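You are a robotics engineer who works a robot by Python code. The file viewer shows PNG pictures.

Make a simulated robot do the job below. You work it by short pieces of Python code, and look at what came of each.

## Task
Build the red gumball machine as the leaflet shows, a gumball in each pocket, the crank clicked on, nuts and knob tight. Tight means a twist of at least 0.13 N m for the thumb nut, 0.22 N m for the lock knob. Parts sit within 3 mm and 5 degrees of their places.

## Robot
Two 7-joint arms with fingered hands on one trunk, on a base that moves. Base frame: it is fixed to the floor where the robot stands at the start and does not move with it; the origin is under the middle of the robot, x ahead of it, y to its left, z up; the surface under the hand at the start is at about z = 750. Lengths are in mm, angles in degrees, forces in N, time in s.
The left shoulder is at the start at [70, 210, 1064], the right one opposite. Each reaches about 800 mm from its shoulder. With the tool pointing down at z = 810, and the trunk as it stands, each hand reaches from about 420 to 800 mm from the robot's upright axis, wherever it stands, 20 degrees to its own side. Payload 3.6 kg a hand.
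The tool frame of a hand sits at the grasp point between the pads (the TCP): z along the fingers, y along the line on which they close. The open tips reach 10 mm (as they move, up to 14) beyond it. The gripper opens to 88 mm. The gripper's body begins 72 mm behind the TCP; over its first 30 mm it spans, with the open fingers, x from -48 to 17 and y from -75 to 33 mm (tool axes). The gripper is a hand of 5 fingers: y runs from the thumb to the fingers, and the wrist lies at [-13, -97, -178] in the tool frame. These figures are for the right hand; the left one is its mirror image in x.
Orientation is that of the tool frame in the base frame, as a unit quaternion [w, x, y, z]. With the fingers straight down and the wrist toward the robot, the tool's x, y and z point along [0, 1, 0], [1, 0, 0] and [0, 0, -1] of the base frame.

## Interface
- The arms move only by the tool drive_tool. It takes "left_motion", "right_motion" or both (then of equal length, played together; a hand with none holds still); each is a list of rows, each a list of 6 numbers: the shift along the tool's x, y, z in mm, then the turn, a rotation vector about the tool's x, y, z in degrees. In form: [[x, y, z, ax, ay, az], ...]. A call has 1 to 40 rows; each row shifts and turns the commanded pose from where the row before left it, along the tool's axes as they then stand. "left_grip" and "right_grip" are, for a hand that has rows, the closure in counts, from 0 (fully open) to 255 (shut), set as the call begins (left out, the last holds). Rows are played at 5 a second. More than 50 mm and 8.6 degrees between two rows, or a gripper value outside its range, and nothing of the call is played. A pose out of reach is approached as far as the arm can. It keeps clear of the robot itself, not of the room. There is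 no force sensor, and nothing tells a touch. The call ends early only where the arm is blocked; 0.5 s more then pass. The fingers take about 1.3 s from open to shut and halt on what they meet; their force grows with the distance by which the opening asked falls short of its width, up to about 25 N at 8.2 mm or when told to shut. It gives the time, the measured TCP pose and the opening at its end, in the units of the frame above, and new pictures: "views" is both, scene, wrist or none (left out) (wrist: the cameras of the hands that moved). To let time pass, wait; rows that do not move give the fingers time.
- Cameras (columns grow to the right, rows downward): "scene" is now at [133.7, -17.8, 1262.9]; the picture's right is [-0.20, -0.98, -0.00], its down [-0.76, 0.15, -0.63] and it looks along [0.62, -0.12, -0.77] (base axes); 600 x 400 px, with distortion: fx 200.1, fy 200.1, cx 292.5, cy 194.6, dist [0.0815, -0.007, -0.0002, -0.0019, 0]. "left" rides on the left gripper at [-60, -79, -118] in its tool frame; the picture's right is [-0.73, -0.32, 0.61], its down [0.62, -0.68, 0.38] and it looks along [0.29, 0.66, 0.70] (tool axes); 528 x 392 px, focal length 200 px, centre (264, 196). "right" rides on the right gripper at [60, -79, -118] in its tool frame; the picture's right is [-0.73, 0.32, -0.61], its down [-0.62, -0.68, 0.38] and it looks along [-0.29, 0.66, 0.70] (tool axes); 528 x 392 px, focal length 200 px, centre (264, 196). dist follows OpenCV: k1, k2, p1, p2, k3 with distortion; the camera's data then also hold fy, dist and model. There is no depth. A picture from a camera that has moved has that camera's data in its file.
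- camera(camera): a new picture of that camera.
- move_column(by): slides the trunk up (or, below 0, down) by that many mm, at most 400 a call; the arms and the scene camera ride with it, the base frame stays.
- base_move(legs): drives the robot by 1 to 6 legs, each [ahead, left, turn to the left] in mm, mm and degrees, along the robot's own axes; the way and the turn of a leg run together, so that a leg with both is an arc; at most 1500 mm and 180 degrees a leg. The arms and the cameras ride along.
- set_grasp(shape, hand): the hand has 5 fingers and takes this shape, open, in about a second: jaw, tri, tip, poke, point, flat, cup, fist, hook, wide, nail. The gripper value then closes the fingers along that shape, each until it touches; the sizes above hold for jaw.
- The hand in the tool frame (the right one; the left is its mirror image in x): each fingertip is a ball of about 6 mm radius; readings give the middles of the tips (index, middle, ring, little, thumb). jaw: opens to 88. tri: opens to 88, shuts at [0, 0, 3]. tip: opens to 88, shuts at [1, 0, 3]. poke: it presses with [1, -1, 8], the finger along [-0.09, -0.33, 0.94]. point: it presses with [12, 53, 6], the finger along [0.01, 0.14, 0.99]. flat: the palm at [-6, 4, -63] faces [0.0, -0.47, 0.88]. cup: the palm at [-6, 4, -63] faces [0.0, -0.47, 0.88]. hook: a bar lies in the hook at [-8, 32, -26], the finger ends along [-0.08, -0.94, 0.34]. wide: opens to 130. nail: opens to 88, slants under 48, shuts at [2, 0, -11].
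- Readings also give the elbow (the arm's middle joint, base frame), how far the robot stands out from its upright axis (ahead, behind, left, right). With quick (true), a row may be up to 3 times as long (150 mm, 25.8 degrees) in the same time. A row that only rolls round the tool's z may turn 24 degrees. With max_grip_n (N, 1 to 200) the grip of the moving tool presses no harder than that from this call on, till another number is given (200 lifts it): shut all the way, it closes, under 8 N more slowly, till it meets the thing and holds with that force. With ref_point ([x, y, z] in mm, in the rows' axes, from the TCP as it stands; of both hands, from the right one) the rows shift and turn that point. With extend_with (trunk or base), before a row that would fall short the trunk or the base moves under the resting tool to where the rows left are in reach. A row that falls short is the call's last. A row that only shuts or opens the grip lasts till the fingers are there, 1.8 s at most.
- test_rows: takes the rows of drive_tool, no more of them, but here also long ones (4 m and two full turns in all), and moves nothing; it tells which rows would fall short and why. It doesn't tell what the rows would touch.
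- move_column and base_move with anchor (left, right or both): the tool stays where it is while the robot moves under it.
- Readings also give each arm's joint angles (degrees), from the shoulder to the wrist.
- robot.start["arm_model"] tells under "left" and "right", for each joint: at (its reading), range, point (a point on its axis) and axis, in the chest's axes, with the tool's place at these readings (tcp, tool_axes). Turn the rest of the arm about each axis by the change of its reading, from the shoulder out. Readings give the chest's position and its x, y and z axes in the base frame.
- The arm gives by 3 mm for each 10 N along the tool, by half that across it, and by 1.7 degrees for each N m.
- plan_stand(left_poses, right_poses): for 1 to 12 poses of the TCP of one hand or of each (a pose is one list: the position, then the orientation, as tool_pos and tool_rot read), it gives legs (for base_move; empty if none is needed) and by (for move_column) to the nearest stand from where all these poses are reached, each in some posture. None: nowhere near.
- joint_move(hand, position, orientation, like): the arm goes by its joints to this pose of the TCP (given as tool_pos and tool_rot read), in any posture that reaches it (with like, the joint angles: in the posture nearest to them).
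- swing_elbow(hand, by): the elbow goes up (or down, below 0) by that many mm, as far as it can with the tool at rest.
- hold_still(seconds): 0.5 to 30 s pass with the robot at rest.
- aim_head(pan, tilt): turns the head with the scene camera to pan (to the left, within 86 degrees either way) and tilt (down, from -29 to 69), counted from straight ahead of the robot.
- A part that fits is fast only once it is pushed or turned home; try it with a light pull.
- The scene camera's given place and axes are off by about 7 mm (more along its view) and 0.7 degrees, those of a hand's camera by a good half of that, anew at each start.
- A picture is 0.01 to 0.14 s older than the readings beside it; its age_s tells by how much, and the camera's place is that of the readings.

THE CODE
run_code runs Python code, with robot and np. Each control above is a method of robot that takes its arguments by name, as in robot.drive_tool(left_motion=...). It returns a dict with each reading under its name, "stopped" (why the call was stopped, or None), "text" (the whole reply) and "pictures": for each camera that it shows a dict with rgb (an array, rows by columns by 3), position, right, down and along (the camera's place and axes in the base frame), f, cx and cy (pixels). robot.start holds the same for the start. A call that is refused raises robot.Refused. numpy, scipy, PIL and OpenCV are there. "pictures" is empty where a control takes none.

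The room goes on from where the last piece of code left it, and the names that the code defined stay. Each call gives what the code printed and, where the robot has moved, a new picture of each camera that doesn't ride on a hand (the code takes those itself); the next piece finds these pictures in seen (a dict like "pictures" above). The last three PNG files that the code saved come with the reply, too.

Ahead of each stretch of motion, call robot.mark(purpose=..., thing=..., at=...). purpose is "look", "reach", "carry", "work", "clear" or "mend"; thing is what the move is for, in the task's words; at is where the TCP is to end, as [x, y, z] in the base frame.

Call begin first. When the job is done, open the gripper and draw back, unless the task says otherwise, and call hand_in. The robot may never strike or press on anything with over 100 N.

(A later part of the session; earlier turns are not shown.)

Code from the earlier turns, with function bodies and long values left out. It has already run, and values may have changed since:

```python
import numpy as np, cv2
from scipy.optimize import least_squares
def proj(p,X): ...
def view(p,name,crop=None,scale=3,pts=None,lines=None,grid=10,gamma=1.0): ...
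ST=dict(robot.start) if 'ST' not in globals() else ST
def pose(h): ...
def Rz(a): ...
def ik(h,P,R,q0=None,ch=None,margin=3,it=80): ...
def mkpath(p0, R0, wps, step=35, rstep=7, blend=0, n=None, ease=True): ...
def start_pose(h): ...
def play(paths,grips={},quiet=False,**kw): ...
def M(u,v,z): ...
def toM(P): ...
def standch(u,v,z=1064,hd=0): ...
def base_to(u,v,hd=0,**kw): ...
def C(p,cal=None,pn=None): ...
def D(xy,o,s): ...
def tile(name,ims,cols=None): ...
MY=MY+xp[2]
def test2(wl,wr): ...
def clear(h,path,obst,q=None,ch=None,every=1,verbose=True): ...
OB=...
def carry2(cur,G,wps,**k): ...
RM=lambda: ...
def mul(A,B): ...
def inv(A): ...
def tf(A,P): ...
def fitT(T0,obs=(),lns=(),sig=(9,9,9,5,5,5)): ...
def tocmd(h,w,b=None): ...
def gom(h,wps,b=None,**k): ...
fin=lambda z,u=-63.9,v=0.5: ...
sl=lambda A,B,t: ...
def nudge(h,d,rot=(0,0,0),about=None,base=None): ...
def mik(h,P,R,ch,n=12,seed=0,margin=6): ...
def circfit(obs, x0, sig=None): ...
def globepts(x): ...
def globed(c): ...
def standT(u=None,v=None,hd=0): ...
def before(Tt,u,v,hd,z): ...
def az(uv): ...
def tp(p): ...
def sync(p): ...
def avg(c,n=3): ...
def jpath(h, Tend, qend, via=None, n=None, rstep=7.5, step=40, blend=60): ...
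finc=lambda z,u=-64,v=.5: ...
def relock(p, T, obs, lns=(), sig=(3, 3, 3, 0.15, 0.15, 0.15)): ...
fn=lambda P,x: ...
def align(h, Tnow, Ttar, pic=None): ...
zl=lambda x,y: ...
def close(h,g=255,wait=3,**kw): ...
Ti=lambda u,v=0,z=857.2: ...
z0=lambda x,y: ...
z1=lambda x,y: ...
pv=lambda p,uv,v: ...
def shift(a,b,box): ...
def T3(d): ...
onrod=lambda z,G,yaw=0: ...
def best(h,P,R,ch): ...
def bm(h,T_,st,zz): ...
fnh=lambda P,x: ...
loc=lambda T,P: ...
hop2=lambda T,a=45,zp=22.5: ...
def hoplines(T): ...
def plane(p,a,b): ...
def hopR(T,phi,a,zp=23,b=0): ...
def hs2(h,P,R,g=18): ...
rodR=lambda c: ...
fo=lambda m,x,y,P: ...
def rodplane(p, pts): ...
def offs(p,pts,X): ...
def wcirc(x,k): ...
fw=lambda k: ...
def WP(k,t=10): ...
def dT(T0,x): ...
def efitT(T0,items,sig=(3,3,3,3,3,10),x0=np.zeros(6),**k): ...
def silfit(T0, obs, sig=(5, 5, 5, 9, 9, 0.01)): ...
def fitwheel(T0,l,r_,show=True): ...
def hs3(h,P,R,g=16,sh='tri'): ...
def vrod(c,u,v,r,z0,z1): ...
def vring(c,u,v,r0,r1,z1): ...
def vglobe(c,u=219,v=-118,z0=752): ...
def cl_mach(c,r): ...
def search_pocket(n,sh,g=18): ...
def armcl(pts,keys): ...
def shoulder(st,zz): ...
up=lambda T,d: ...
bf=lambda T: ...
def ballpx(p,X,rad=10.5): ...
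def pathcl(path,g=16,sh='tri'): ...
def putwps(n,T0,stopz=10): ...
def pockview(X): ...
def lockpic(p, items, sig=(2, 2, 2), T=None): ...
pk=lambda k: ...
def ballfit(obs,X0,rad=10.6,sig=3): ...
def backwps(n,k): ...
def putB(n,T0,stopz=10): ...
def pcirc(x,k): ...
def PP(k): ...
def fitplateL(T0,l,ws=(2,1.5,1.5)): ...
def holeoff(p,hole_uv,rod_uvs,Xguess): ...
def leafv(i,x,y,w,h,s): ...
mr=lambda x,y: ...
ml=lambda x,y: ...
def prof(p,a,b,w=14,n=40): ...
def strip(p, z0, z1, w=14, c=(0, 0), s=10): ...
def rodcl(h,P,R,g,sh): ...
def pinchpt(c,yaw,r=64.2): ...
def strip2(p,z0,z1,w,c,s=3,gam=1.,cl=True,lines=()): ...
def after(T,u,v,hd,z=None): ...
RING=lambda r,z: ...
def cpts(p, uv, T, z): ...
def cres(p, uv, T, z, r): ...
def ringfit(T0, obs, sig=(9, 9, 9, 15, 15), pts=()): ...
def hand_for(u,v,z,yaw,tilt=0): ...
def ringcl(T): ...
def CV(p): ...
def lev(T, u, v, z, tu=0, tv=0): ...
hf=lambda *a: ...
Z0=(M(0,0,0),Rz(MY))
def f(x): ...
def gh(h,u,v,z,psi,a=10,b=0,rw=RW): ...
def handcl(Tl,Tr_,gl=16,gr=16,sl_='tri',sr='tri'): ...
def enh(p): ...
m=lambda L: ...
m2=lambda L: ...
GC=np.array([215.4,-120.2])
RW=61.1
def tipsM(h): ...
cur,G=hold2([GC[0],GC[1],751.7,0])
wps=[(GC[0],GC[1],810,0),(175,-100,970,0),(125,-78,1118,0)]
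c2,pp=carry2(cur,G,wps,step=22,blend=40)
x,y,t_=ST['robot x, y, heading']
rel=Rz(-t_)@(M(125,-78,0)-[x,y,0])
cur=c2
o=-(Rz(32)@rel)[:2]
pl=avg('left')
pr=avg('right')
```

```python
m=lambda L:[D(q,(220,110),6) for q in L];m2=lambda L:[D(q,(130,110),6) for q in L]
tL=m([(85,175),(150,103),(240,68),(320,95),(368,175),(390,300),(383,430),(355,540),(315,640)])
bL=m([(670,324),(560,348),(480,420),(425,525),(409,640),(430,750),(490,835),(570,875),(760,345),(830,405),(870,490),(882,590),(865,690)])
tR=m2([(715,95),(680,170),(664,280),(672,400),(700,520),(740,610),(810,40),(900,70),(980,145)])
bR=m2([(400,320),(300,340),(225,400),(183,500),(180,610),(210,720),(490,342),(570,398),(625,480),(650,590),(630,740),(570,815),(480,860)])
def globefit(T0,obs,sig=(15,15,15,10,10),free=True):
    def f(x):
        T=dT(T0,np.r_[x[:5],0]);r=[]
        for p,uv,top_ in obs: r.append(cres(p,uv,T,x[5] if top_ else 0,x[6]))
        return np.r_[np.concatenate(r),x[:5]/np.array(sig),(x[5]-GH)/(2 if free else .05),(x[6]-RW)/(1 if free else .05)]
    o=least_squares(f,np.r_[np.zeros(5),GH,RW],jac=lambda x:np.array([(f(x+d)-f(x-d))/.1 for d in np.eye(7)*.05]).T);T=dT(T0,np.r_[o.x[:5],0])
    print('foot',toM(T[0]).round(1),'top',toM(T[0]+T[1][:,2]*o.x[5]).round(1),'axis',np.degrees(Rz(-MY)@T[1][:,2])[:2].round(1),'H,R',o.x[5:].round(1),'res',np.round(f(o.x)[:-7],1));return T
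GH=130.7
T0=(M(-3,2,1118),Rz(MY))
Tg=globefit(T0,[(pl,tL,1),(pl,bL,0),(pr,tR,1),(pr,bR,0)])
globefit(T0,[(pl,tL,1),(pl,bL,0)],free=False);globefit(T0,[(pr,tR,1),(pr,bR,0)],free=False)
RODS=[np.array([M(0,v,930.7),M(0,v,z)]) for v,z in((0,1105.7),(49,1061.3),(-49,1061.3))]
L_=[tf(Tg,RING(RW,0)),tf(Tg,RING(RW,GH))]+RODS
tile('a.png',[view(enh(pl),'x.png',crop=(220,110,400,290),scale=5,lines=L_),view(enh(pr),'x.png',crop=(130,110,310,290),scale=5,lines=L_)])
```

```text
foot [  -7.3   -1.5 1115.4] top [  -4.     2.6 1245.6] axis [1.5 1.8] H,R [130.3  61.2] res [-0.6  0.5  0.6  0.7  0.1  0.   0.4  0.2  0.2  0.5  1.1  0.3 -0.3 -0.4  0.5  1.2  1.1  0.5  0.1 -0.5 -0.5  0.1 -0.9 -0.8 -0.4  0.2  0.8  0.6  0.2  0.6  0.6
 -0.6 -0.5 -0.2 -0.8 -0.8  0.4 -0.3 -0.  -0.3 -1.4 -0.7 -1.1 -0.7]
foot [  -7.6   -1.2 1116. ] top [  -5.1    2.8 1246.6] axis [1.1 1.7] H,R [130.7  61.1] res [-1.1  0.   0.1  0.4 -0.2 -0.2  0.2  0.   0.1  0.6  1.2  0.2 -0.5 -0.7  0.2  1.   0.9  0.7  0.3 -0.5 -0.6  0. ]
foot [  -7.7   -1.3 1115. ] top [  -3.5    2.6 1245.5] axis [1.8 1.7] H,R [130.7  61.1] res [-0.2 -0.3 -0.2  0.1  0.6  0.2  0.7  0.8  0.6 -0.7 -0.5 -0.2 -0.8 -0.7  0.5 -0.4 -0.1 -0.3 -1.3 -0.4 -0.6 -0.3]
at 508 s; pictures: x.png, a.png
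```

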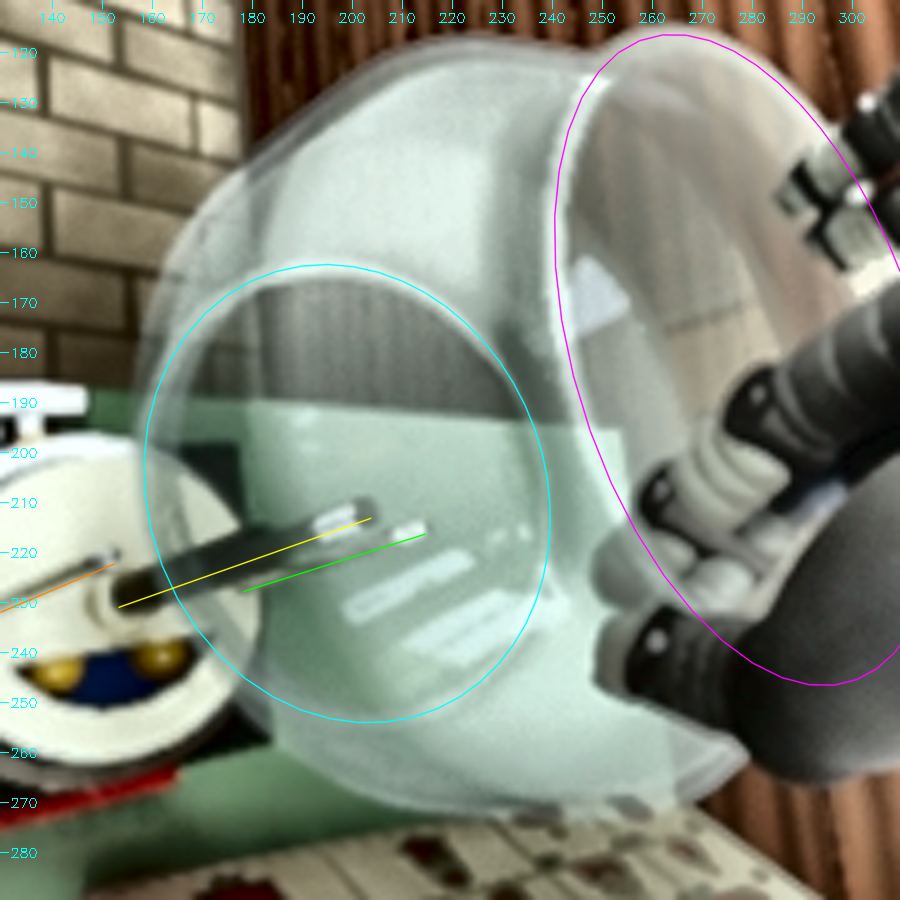

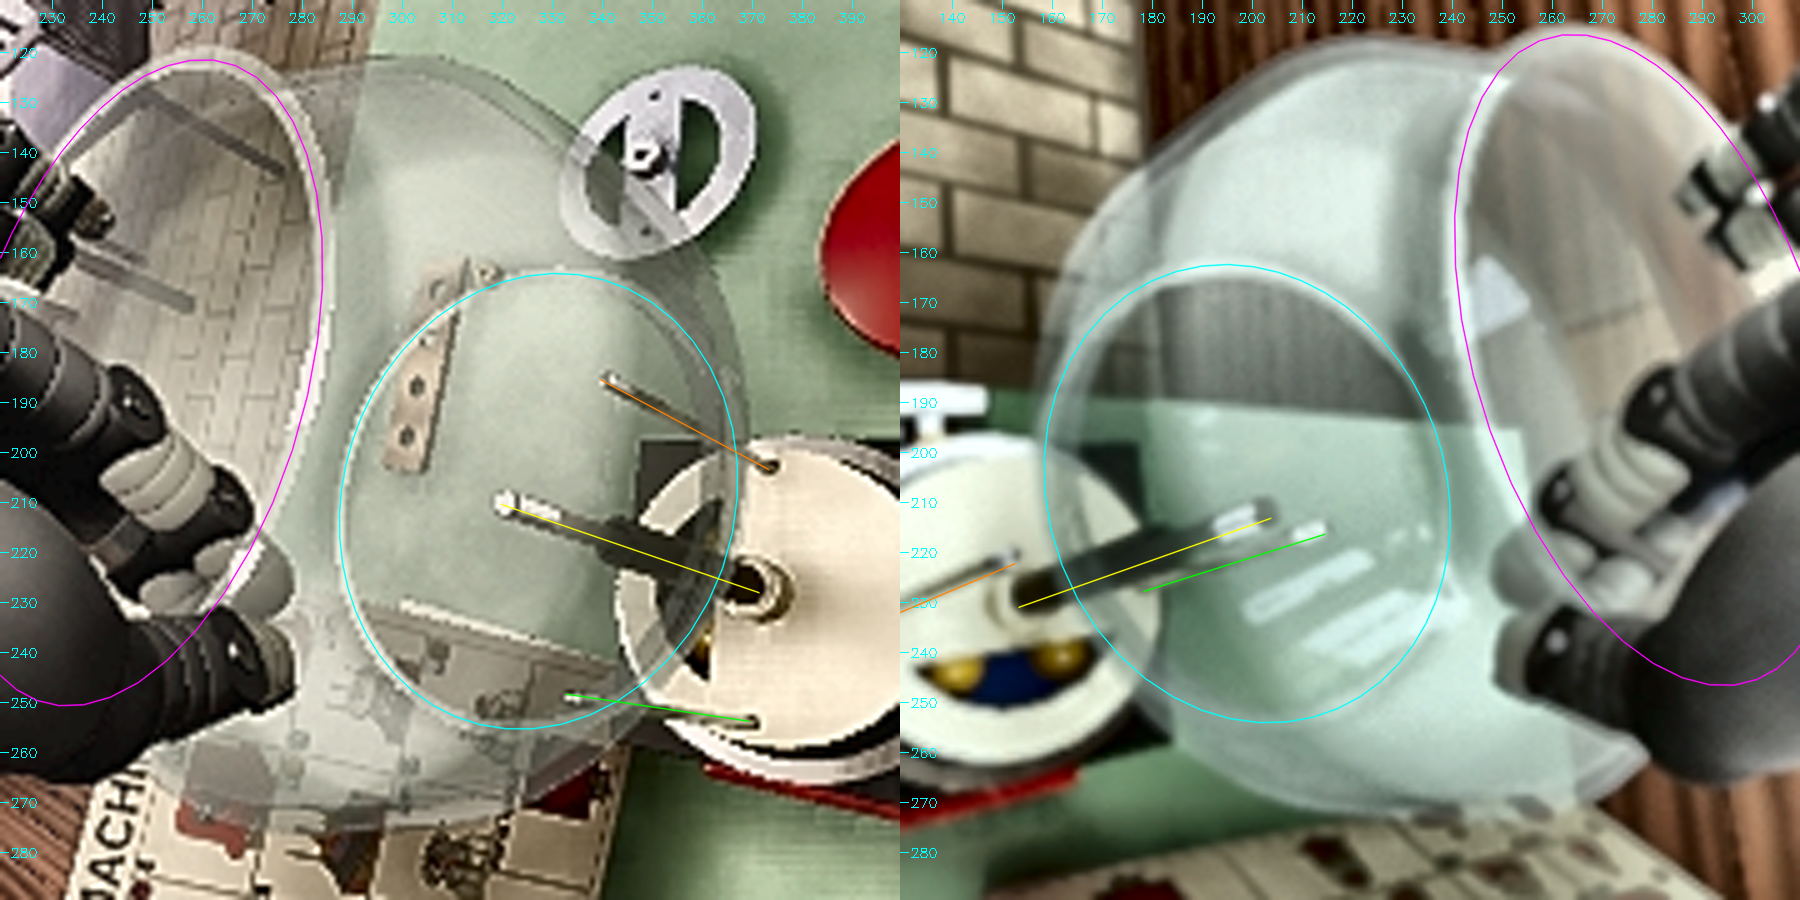

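```python
def grab2(T):
    return {h:mul(inv(T),start_pose(h)) for h in('left','right')}
def move2(T,G,wps,**k):
    path=mkpath(*T,wps,**k);return {h:[mul(t,G[h]) for t in path] for h in G}
G=grab2(Tg)
w=[lev(Tg,-.5,-.5,1085)+(4,),lev(Tg,-.5,-.5,940)+(9,)]
pp=move2(Tg,G,w)
print(len(pp['left']),test2([pp['left'][3],pp['left'][-1]],[pp['right'][3],pp['right'][-1]]))
for h in pp: print([min(float(v[0]) for v in rodcl(h,P,R,6,'tri').values()) for P,R in pp[h]], rodcl(h,pp[h][-1][0]-[0,0,30],pp[h][-1][1],6,'tri'))
r_=play(pp)
pl=avg('left');pr=avg('right')
print(ST['left_fingertips'],ST['right_fingertips'])
view(enh(pl),'c.png',crop=(220,110,400,290),scale=6);view(enh(pr),'b.png',crop=(130,110,310,290),scale=6)
```

```text
26 every row is in reach
left fingertips at the last pose, as now bent (base frame): [[352.0, 32.0, 1062.0], [363.0, 39.0, 1065.0], [359.0, 46.0, 1125.0], [365.0, 52.0, 1132.0], [352.0, 45.0, 1064.0]]
right fingertips at the last pose, as now bent (base frame): [[416.0, -59.0, 1062.0], [426.0, -54.0, 1065.0], [431.0, -60.0, 1125.0], [439.0, -56.0, 1131.0], [426.0, -66.0, 1064.0]]
[133.2, 129.9, 126.2, 122.5, 118.9, 115.2, 111.6, 108.0, 103.3, 95.8, 88.4, 81.4, 74.6, 68.3, 62.4, 57.3, 52.9, 48.8, 44.5, 41.4, 38.2, 34.6, 31.6, 27.3, 24.7, 24.1] {'rod': (22.6, 9), 'L': (17.8, 11), 'R': (63.0, 3)}
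[130.1, 127.1, 123.8, 120.5, 117.3, 114.1, 110.9, 107.8, 103.6, 96.1, 88.8, 81.9, 75.2, 69.0, 63.3, 58.2, 54.0, 49.7, 45.6, 42.7, 39.6, 36.3, 32.3, 28.2, 23.8, 22.6] {'rod': (24.2, 9), 'L': (72.3, 11), 'R': (10.1, 3)}
left pos [ 354.9   40.  1068.3] gap 0.1 q [109.3, 39.2, -121.1, 120.8, 73.2, -30.3, 8.4] elb [93.6, 302.4, 1358.6] chestz 1289.3 t 513.6
   meas-cmd [0.8  0.1  1.91] rot [-0.22  0.31  0.04]
right pos [ 423.   -59.2 1065.7] gap 0.1 q [79.9, 46.9, -85.7, 106.7, 101.5, -53.6, -53.9] elb [375.6, -443.2, 1251.9] chestz 1289.3 t 513.6
   meas-cmd [-0.55  1.49 -0.11] rot [-0.02  0.22  0.19]
[[-7.6, 5.5, 3.2], [6.5, 5.4, 3.6], [20.7, -3.2, -55.1], [31.5, -5.2, -58.4], [-0.7, -6.4, 3.2]] [[6.6, 4.7, 3.8], [-5.1, 3.9, 2.9], [-21.9, -3.9, -54.9], [-30.9, -5.1, -58.4], [2.2, -5.8, 2.4]]
at 514 s; pictures: scene, c.png, b.png
```

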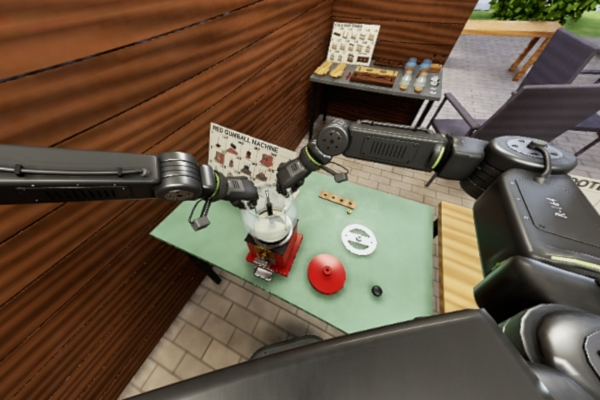

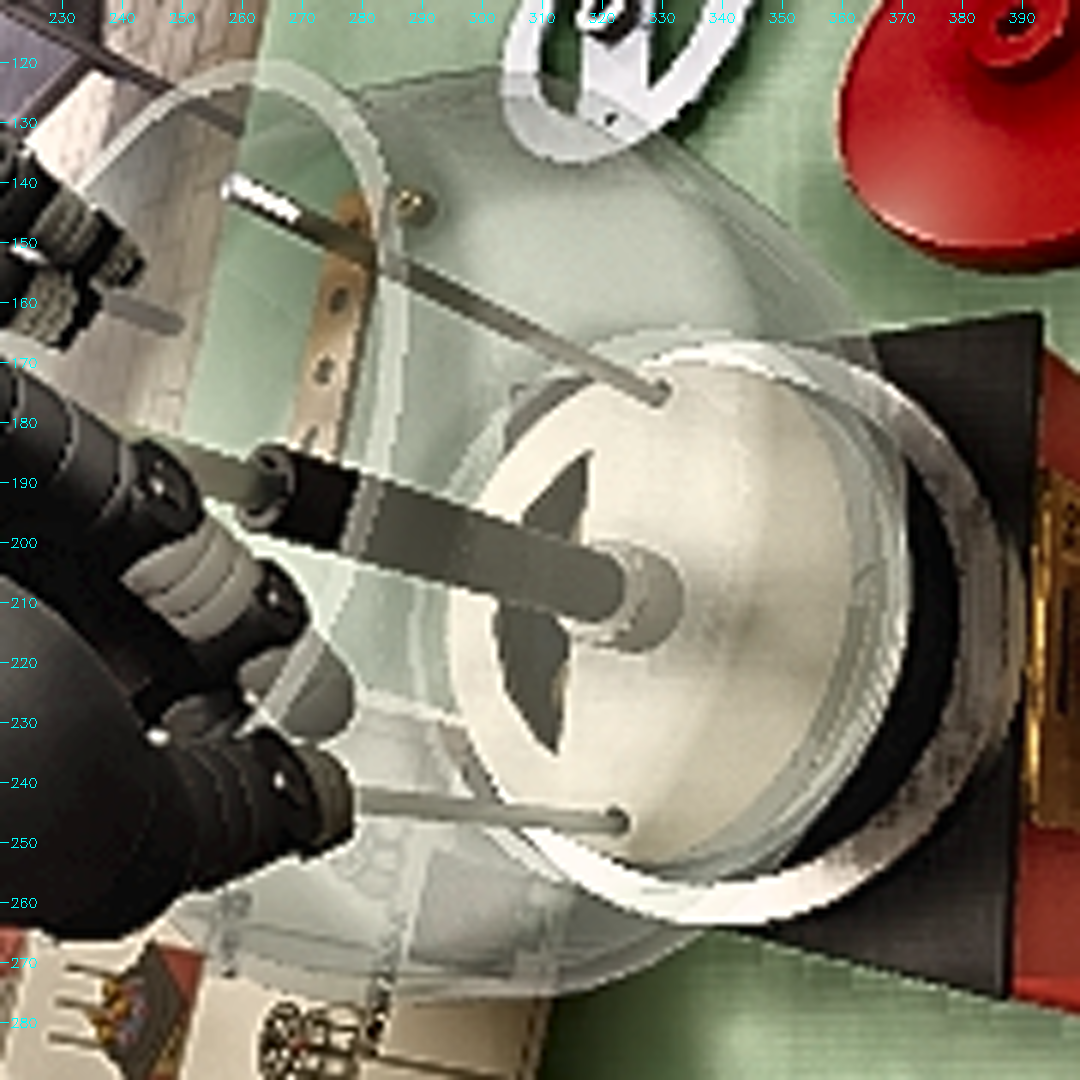

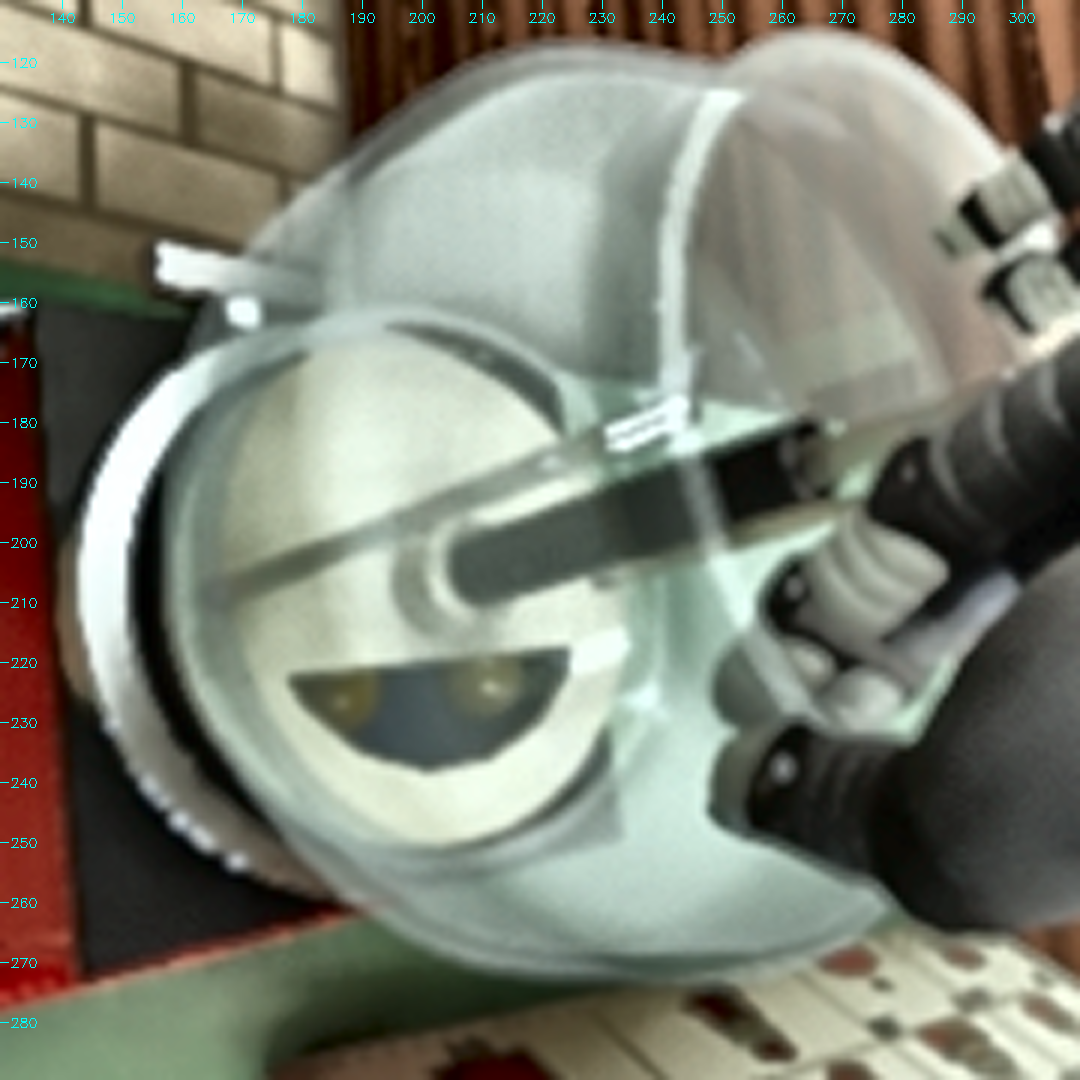

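```python
view(enh(pl),'c.png',crop=(278,155,395,270),scale=10);view(enh(pr),'b.png',crop=(138,152,250,265),scale=10)
```

```text
at 514 s; pictures: c.png, b.png
```

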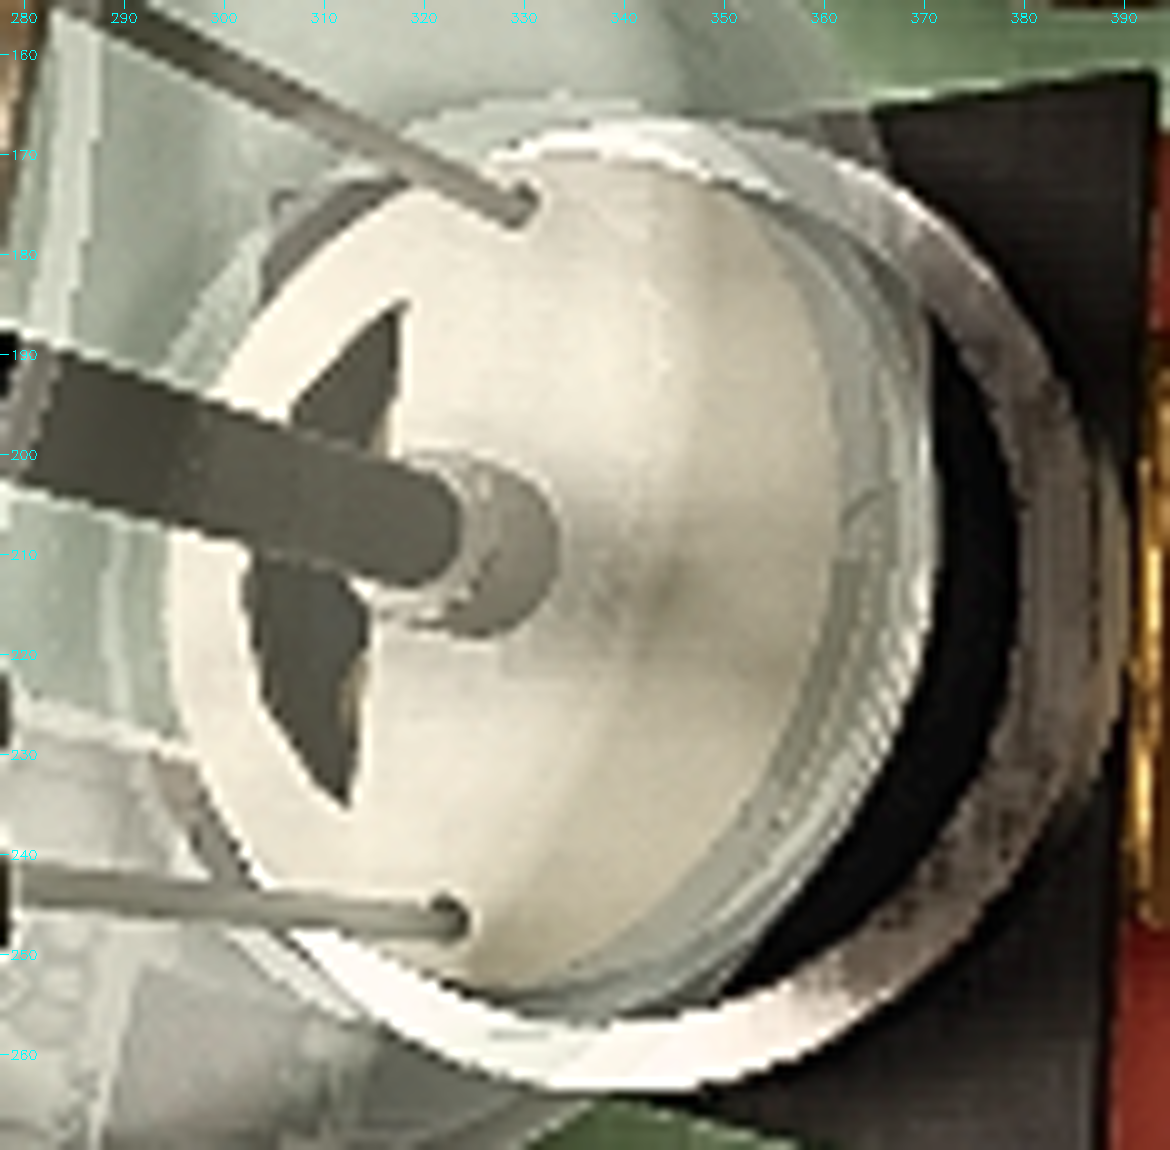

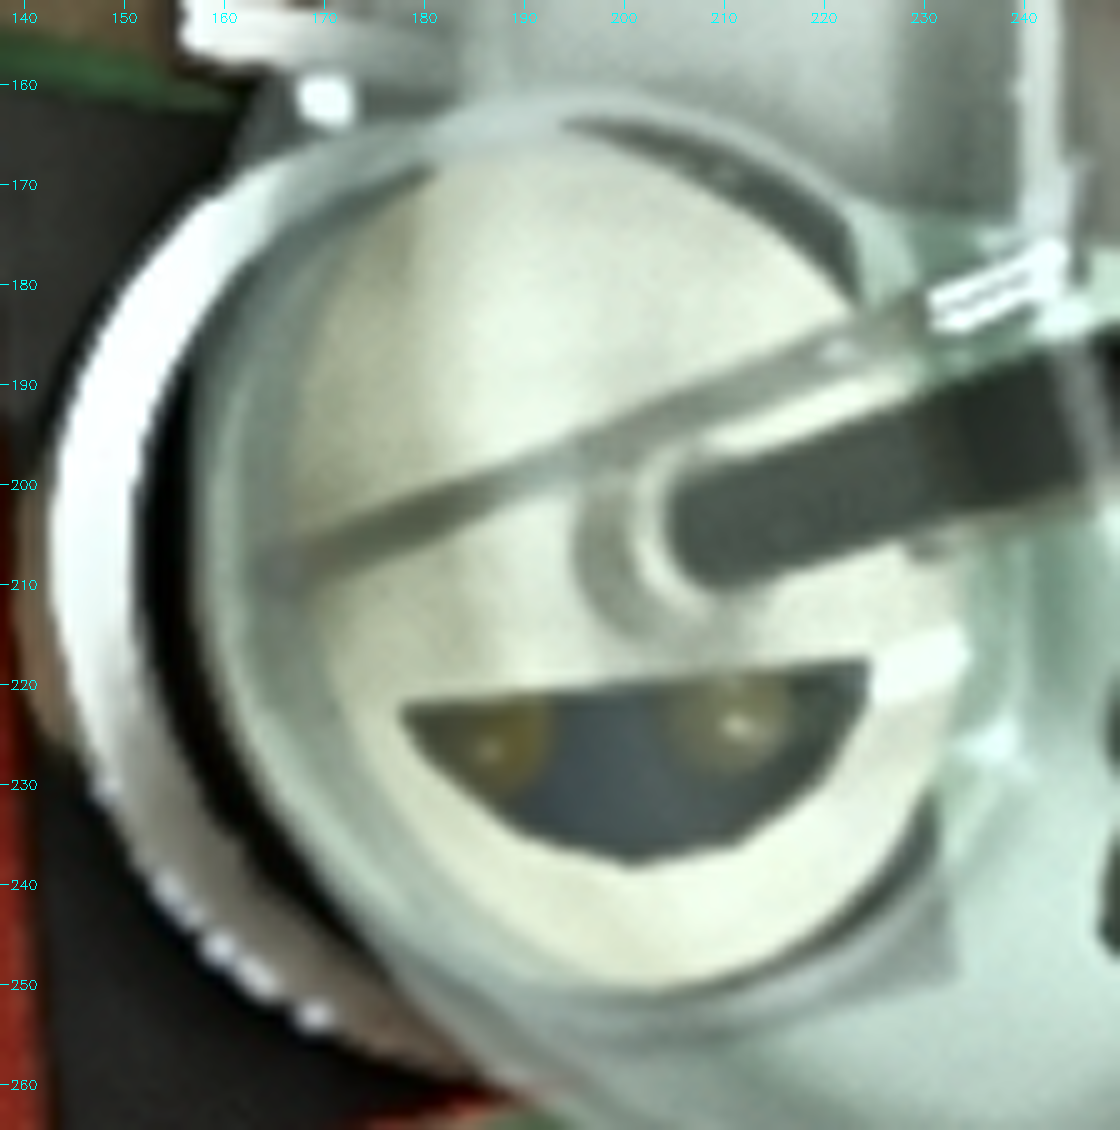

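```python
m=lambda L:[D(q,(278,155),10) for q in L];m2=lambda L:[D(q,(138,152),10) for q in L]
m6=lambda L:[D(q,(220,110),6) for q in L];m62=lambda L:[D(q,(130,110),6) for q in L]
tL=m6([(90,178),(160,105),(245,72),(325,100),(372,180),(394,310),(386,430),(357,545),(315,645)])
tR=m62([(725,98),(686,175),(671,280),(680,400),(708,520),(745,620),(820,38),(910,72),(985,148)])
bL=m([(560,104),(440,127),(310,197),(245,255),(190,340),(113,600),(122,700),(160,810),(250,945),(330,1005),(720,135)])
bR=m2([(590,103),(690,125),(800,180),(900,280),(470,122),(900,905),(800,975),(690,1015)])
pL=m([(225,375),(300,268),(390,197),(560,155),(680,168),(166,600),(182,735),(235,860),(330,940),(430,982),(510,990)])
pR=m2([(640,150),(740,200),(830,278),(960,680),(925,810),(860,900),(760,970),(650,996)])
rL=m([(680,118),(850,165),(975,270),(1065,420),(1095,600),(1060,800),(970,935),(840,1035),(660,1088),(500,1080),(380,1030)])
rR=m2([(250,172),(130,280),(62,430),(50,560),(90,760),(160,900),(290,1020)])
hL=[(m([(525,203)])[0],-49),(m([(455,917)])[0],49)];hR=[(m2([(278,570)])[0],-49),(m2([(930,548)])[0],49)]
Tn=lev(Tg,-.5,-.5,940)
def f(x):
    T=dT(Tn,np.r_[x[:5],0]);r=[]
    for p,n,t,b,pp_,rr,hh in((pl,x[5:8],tL,bL,pL,rL,hL),(pr,x[8:11],tR,bR,pR,rR,hR)):
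        sh=lambda T:(T[0]+Rz(MY)@n,T[1])
        r+=[cres(p,t,sh(T),GH,RW)*.7,cres(p,b,sh(T),0,RW),cres(p,pp_,sh(Z0),930.5,x[11]),cres(p,rr,sh(Z0),x[13],x[12])]
        r+=[proj(C(p),(M(0,v,930.5)+Rz(MY)@n)[None])[0]-q for q,v in hh]
    return np.r_[np.concatenate(r),x[5:11]/2,(x[13]-910.5)/1]
x=least_squares(f,np.r_[np.zeros(11),58,68,910.5],jac=lambda x:np.array([(f(x+d)-f(x-d))/.1 for d in np.eye(14)*.05]).T).x
print(x.round(1),f(x).round(1));Tg=dT(Tn,np.r_[x[:5],0]);print(toM(Tg[0]),np.degrees(Rz(-MY)@Tg[1][:,2]))
for p,n,cr,nm in((pl,x[5:8],(278,155,395,270),'c.png'),(pr,x[8:11],(138,152,250,265),'b.png')):
    L_=[tf(Tg,RING(RW,0)),M(0,0,0)+RING(x[11],930.5),M(0,0,0)+RING(x[12],x[13])]
    view(enh(p),nm,crop=cr,scale=8,lines=[l+Rz(MY)@n for l in L_])
```

```text
[  0.2   0.2  -0.7   0.1   0.8  -2.7   0.1   2.5  -2.2   0.9  -0.2  57.7  68.5 911.1] [-0.1  0.3  0.3  0.2 -0.1 -0.   0.1  0.1 -0.1  0.1 -0.2 -0.1  0.2 -0.2  0.3  0.2 -0.1  0.7  1.4  1.   0.1  0.5  0.6 -0.3  0.1 -0.1 -0.   0.6 -0.4 -0.8 -1.1
  0.1 -0.4 -1.1 -0.6 -0.   1.2  0.9  0.3 -0.2  0.5  1.2 -0.6  1.2 -0.9  0.9 -0.7 -0.3 -0.2 -0.1  0.1  0.6  0.7  0.6  0.1 -0.2 -0.6 -0.6 -0.9 -0.5 -0.9 -1.
 -0.   1.1  0.2 -0.3 -0.5  0.1  0.1  0.3  0.3  0.4  0.4 -0.2 -0.9 -1.1 -0.1  0.1  1.3  0.  -0.7 -0.3 -1.3  0.1  1.2 -1.1  0.4 -0.1  0.6]
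[ -0.3   -0.35 939.26] [ 0.84 -0.06 57.29]
at 514 s; pictures: c.png, b.png
```

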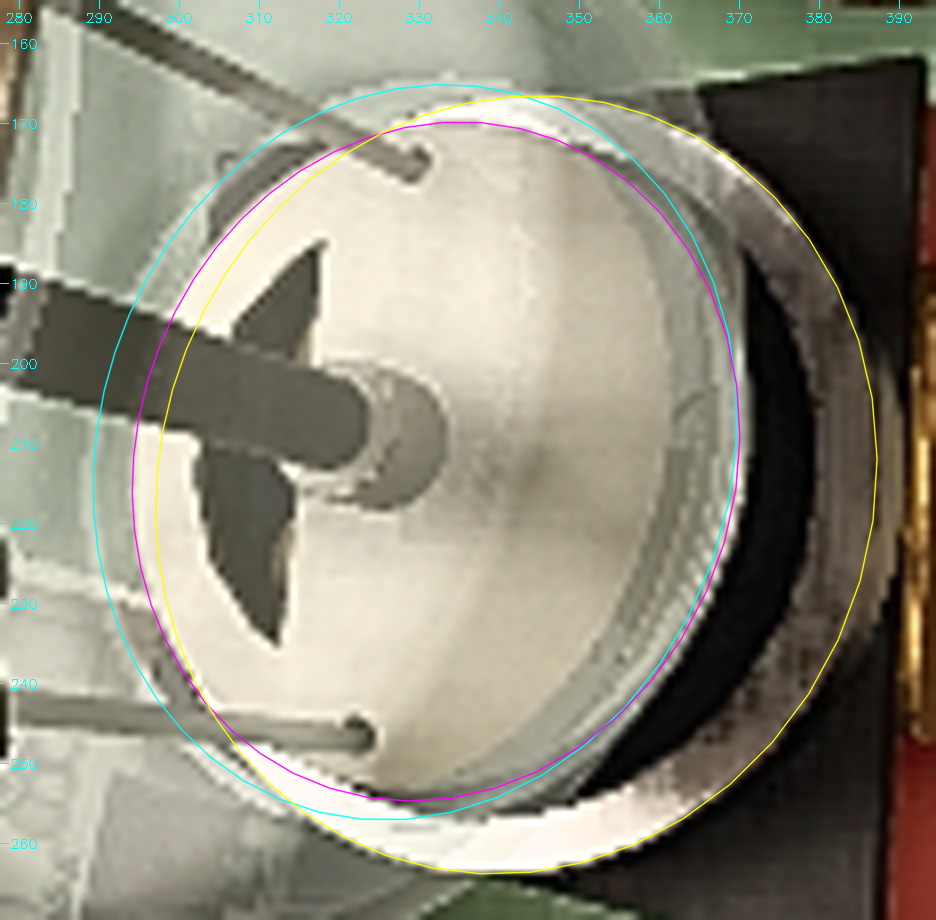

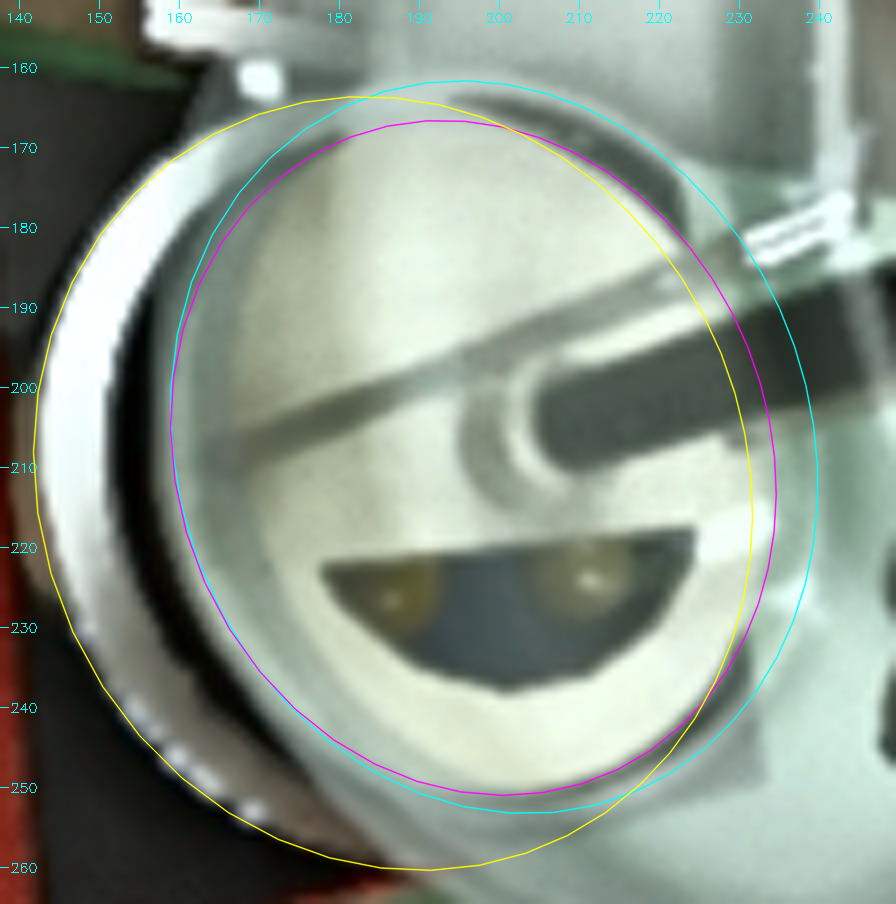

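```python
plP,prP=pl,pr
G=grab2(Tg);T1=lev(Tg,0,0,922,0.3,0)
pp=move2(Tg,G,[T1+(6,)],ease=False)
print(len(pp['left']))
r_=play(pp)
pl=avg('left');pr=avg('right')
print(ST['left_fingertips'],ST['right_fingertips'])
tile('a.png',[view(enh(p),'x.png',crop=cr,scale=4) for p,cr in((plP,(220,110,400,290)),(pl,(220,110,400,290)),(prP,(130,110,310,290)),(pr,(130,110,310,290)))],cols=2)
```

```text
3
left pos [ 353.1   40.6 1051.5] gap 0.1 q [106.2, 39.4, -121.1, 120.7, 67.6, -29.9, 11.0] elb [101.0, 308.6, 1345.6] chestz 1289.3 t 514.8
   meas-cmd [-0.22  0.08  2.82] rot [ 0.    0.25 -0.1 ]
right pos [ 423.3  -59.4 1048.6] gap 0.1 q [78.2, 46.7, -86.4, 106.5, 99.7, -52.0, -54.4] elb [375.2, -440.5, 1241.6] chestz 1289.3 t 514.8
   meas-cmd [ 0.53  0.66 -0.4 ] rot [0.42 0.21 0.21]
[[-7.6, 5.5, 3.2], [6.3, 5.7, 3.8], [20.7, -3.2, -55.1], [31.5, -5.2, -58.4], [-0.7, -6.4, 3.2]] [[6.6, 4.7, 3.8], [-5.1, 3.9, 2.9], [-21.9, -3.9, -54.9], [-30.9, -5.1, -58.4], [0.8, -6.0, 1.9]]
at 515 s; pictures: scene, x.png, a.png
```

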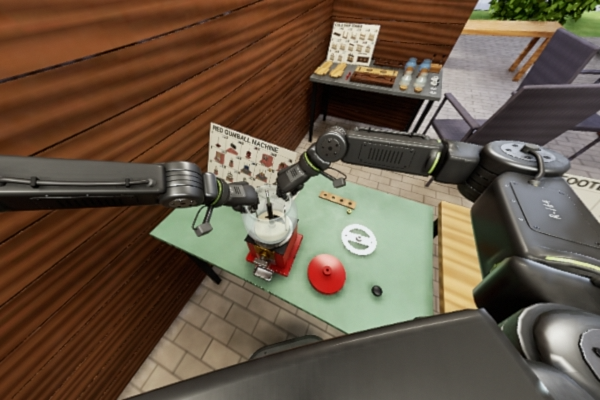

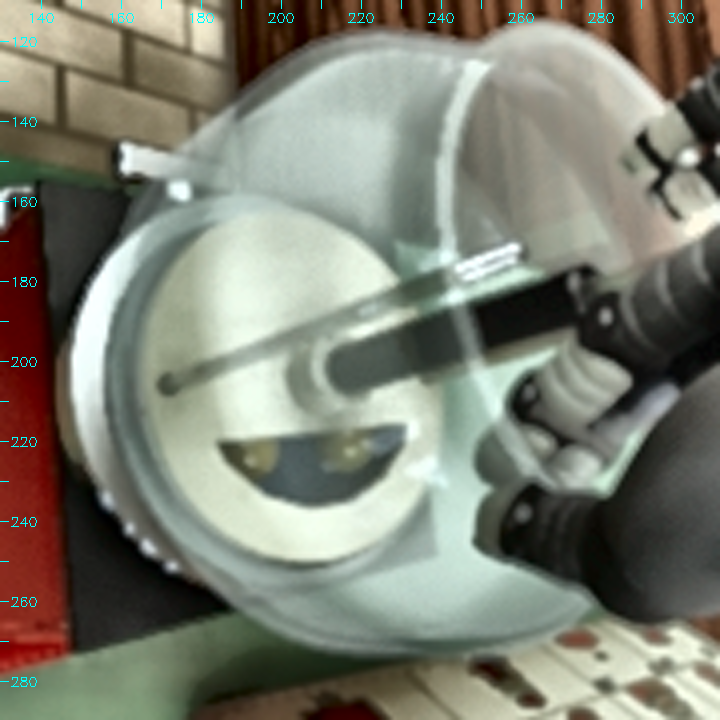

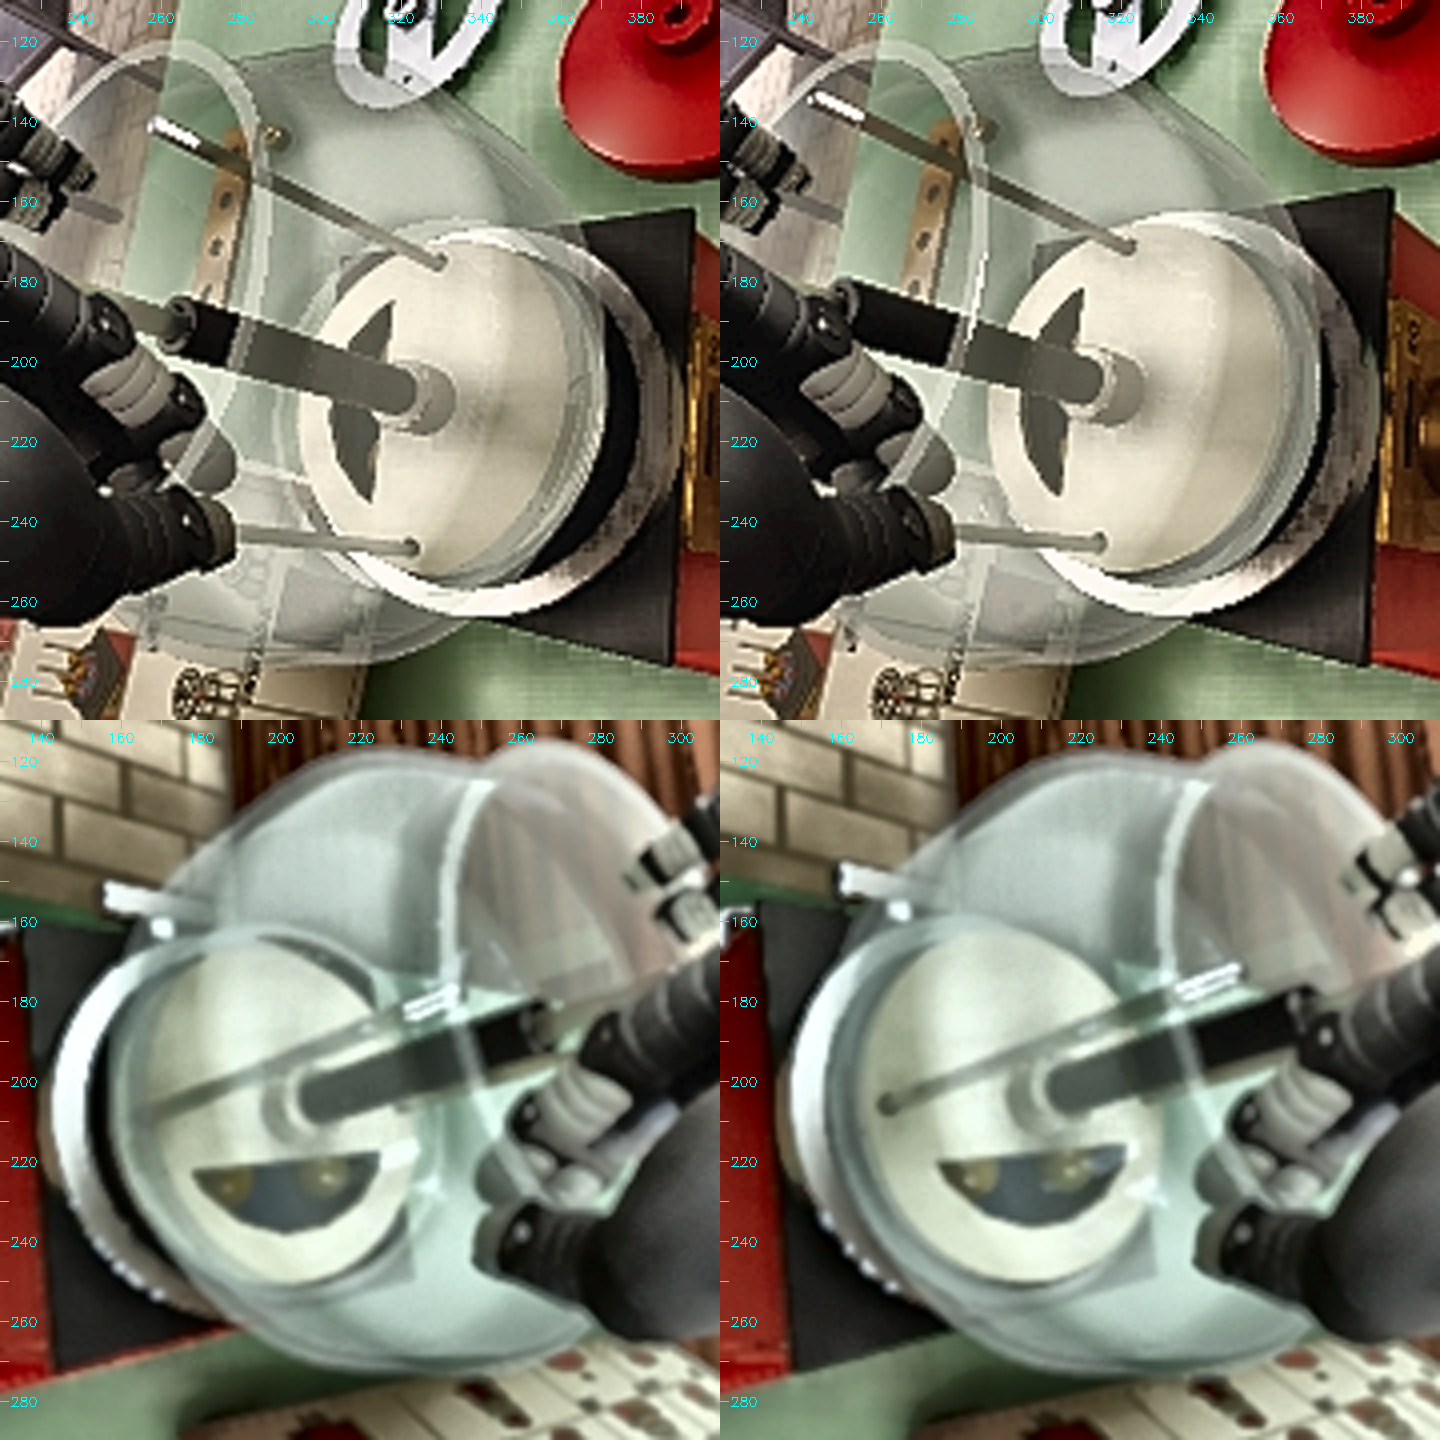

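```python
T2=lev(Tg,0,0,909.5,0,0)
pp=move2(T1,G,[T2],n=4,ease=False)
r_=play(pp)
plP,prP=pl,pr
pl=avg('left');pr=avg('right')
print(ST['left_fingertips'],ST['right_fingertips'])
tile('a.png',[view(enh(p),'x.png',crop=cr,scale=4) for p,cr in((plP,(220,110,400,290)),(pl,(220,110,400,290)),(prP,(130,110,310,290)),(pr,(130,110,310,290)))],cols=2)
```

```text
left pos [ 351.5   39.8 1038.4] gap 0.1 q [104.0, 39.5, -120.9, 120.5, 64.0, -29.7, 12.6] elb [98.4, 309.7, 1334.3] chestz 1289.5 t 515.9
   meas-cmd [-1.17 -0.85  2.45] rot [ 0.1   0.08 -0.24]
right pos [ 423.2  -60.5 1039.7] gap 0.1 q [78.6, 46.6, -88.6, 106.6, 98.5, -50.1, -53.8] elb [375.6, -440.3, 1243.6] chestz 1289.5 t 515.9
   meas-cmd [ 1.08 -0.56  2.98] rot [ 0.07  0.04 -0.23]
[[-7.6, 5.5, 3.2], [6.3, 5.7, 3.8], [20.7, -3.2, -55.1], [31.5, -5.2, -58.4], [-0.7, -6.4, 3.2]] [[6.6, 4.7, 3.8], [-5.1, 3.9, 2.9], [-21.9, -3.9, -54.9], [-30.9, -5.1, -58.4], [0.8, -6.0, 1.9]]
at 516 s; pictures: scene, x.png, a.png
```

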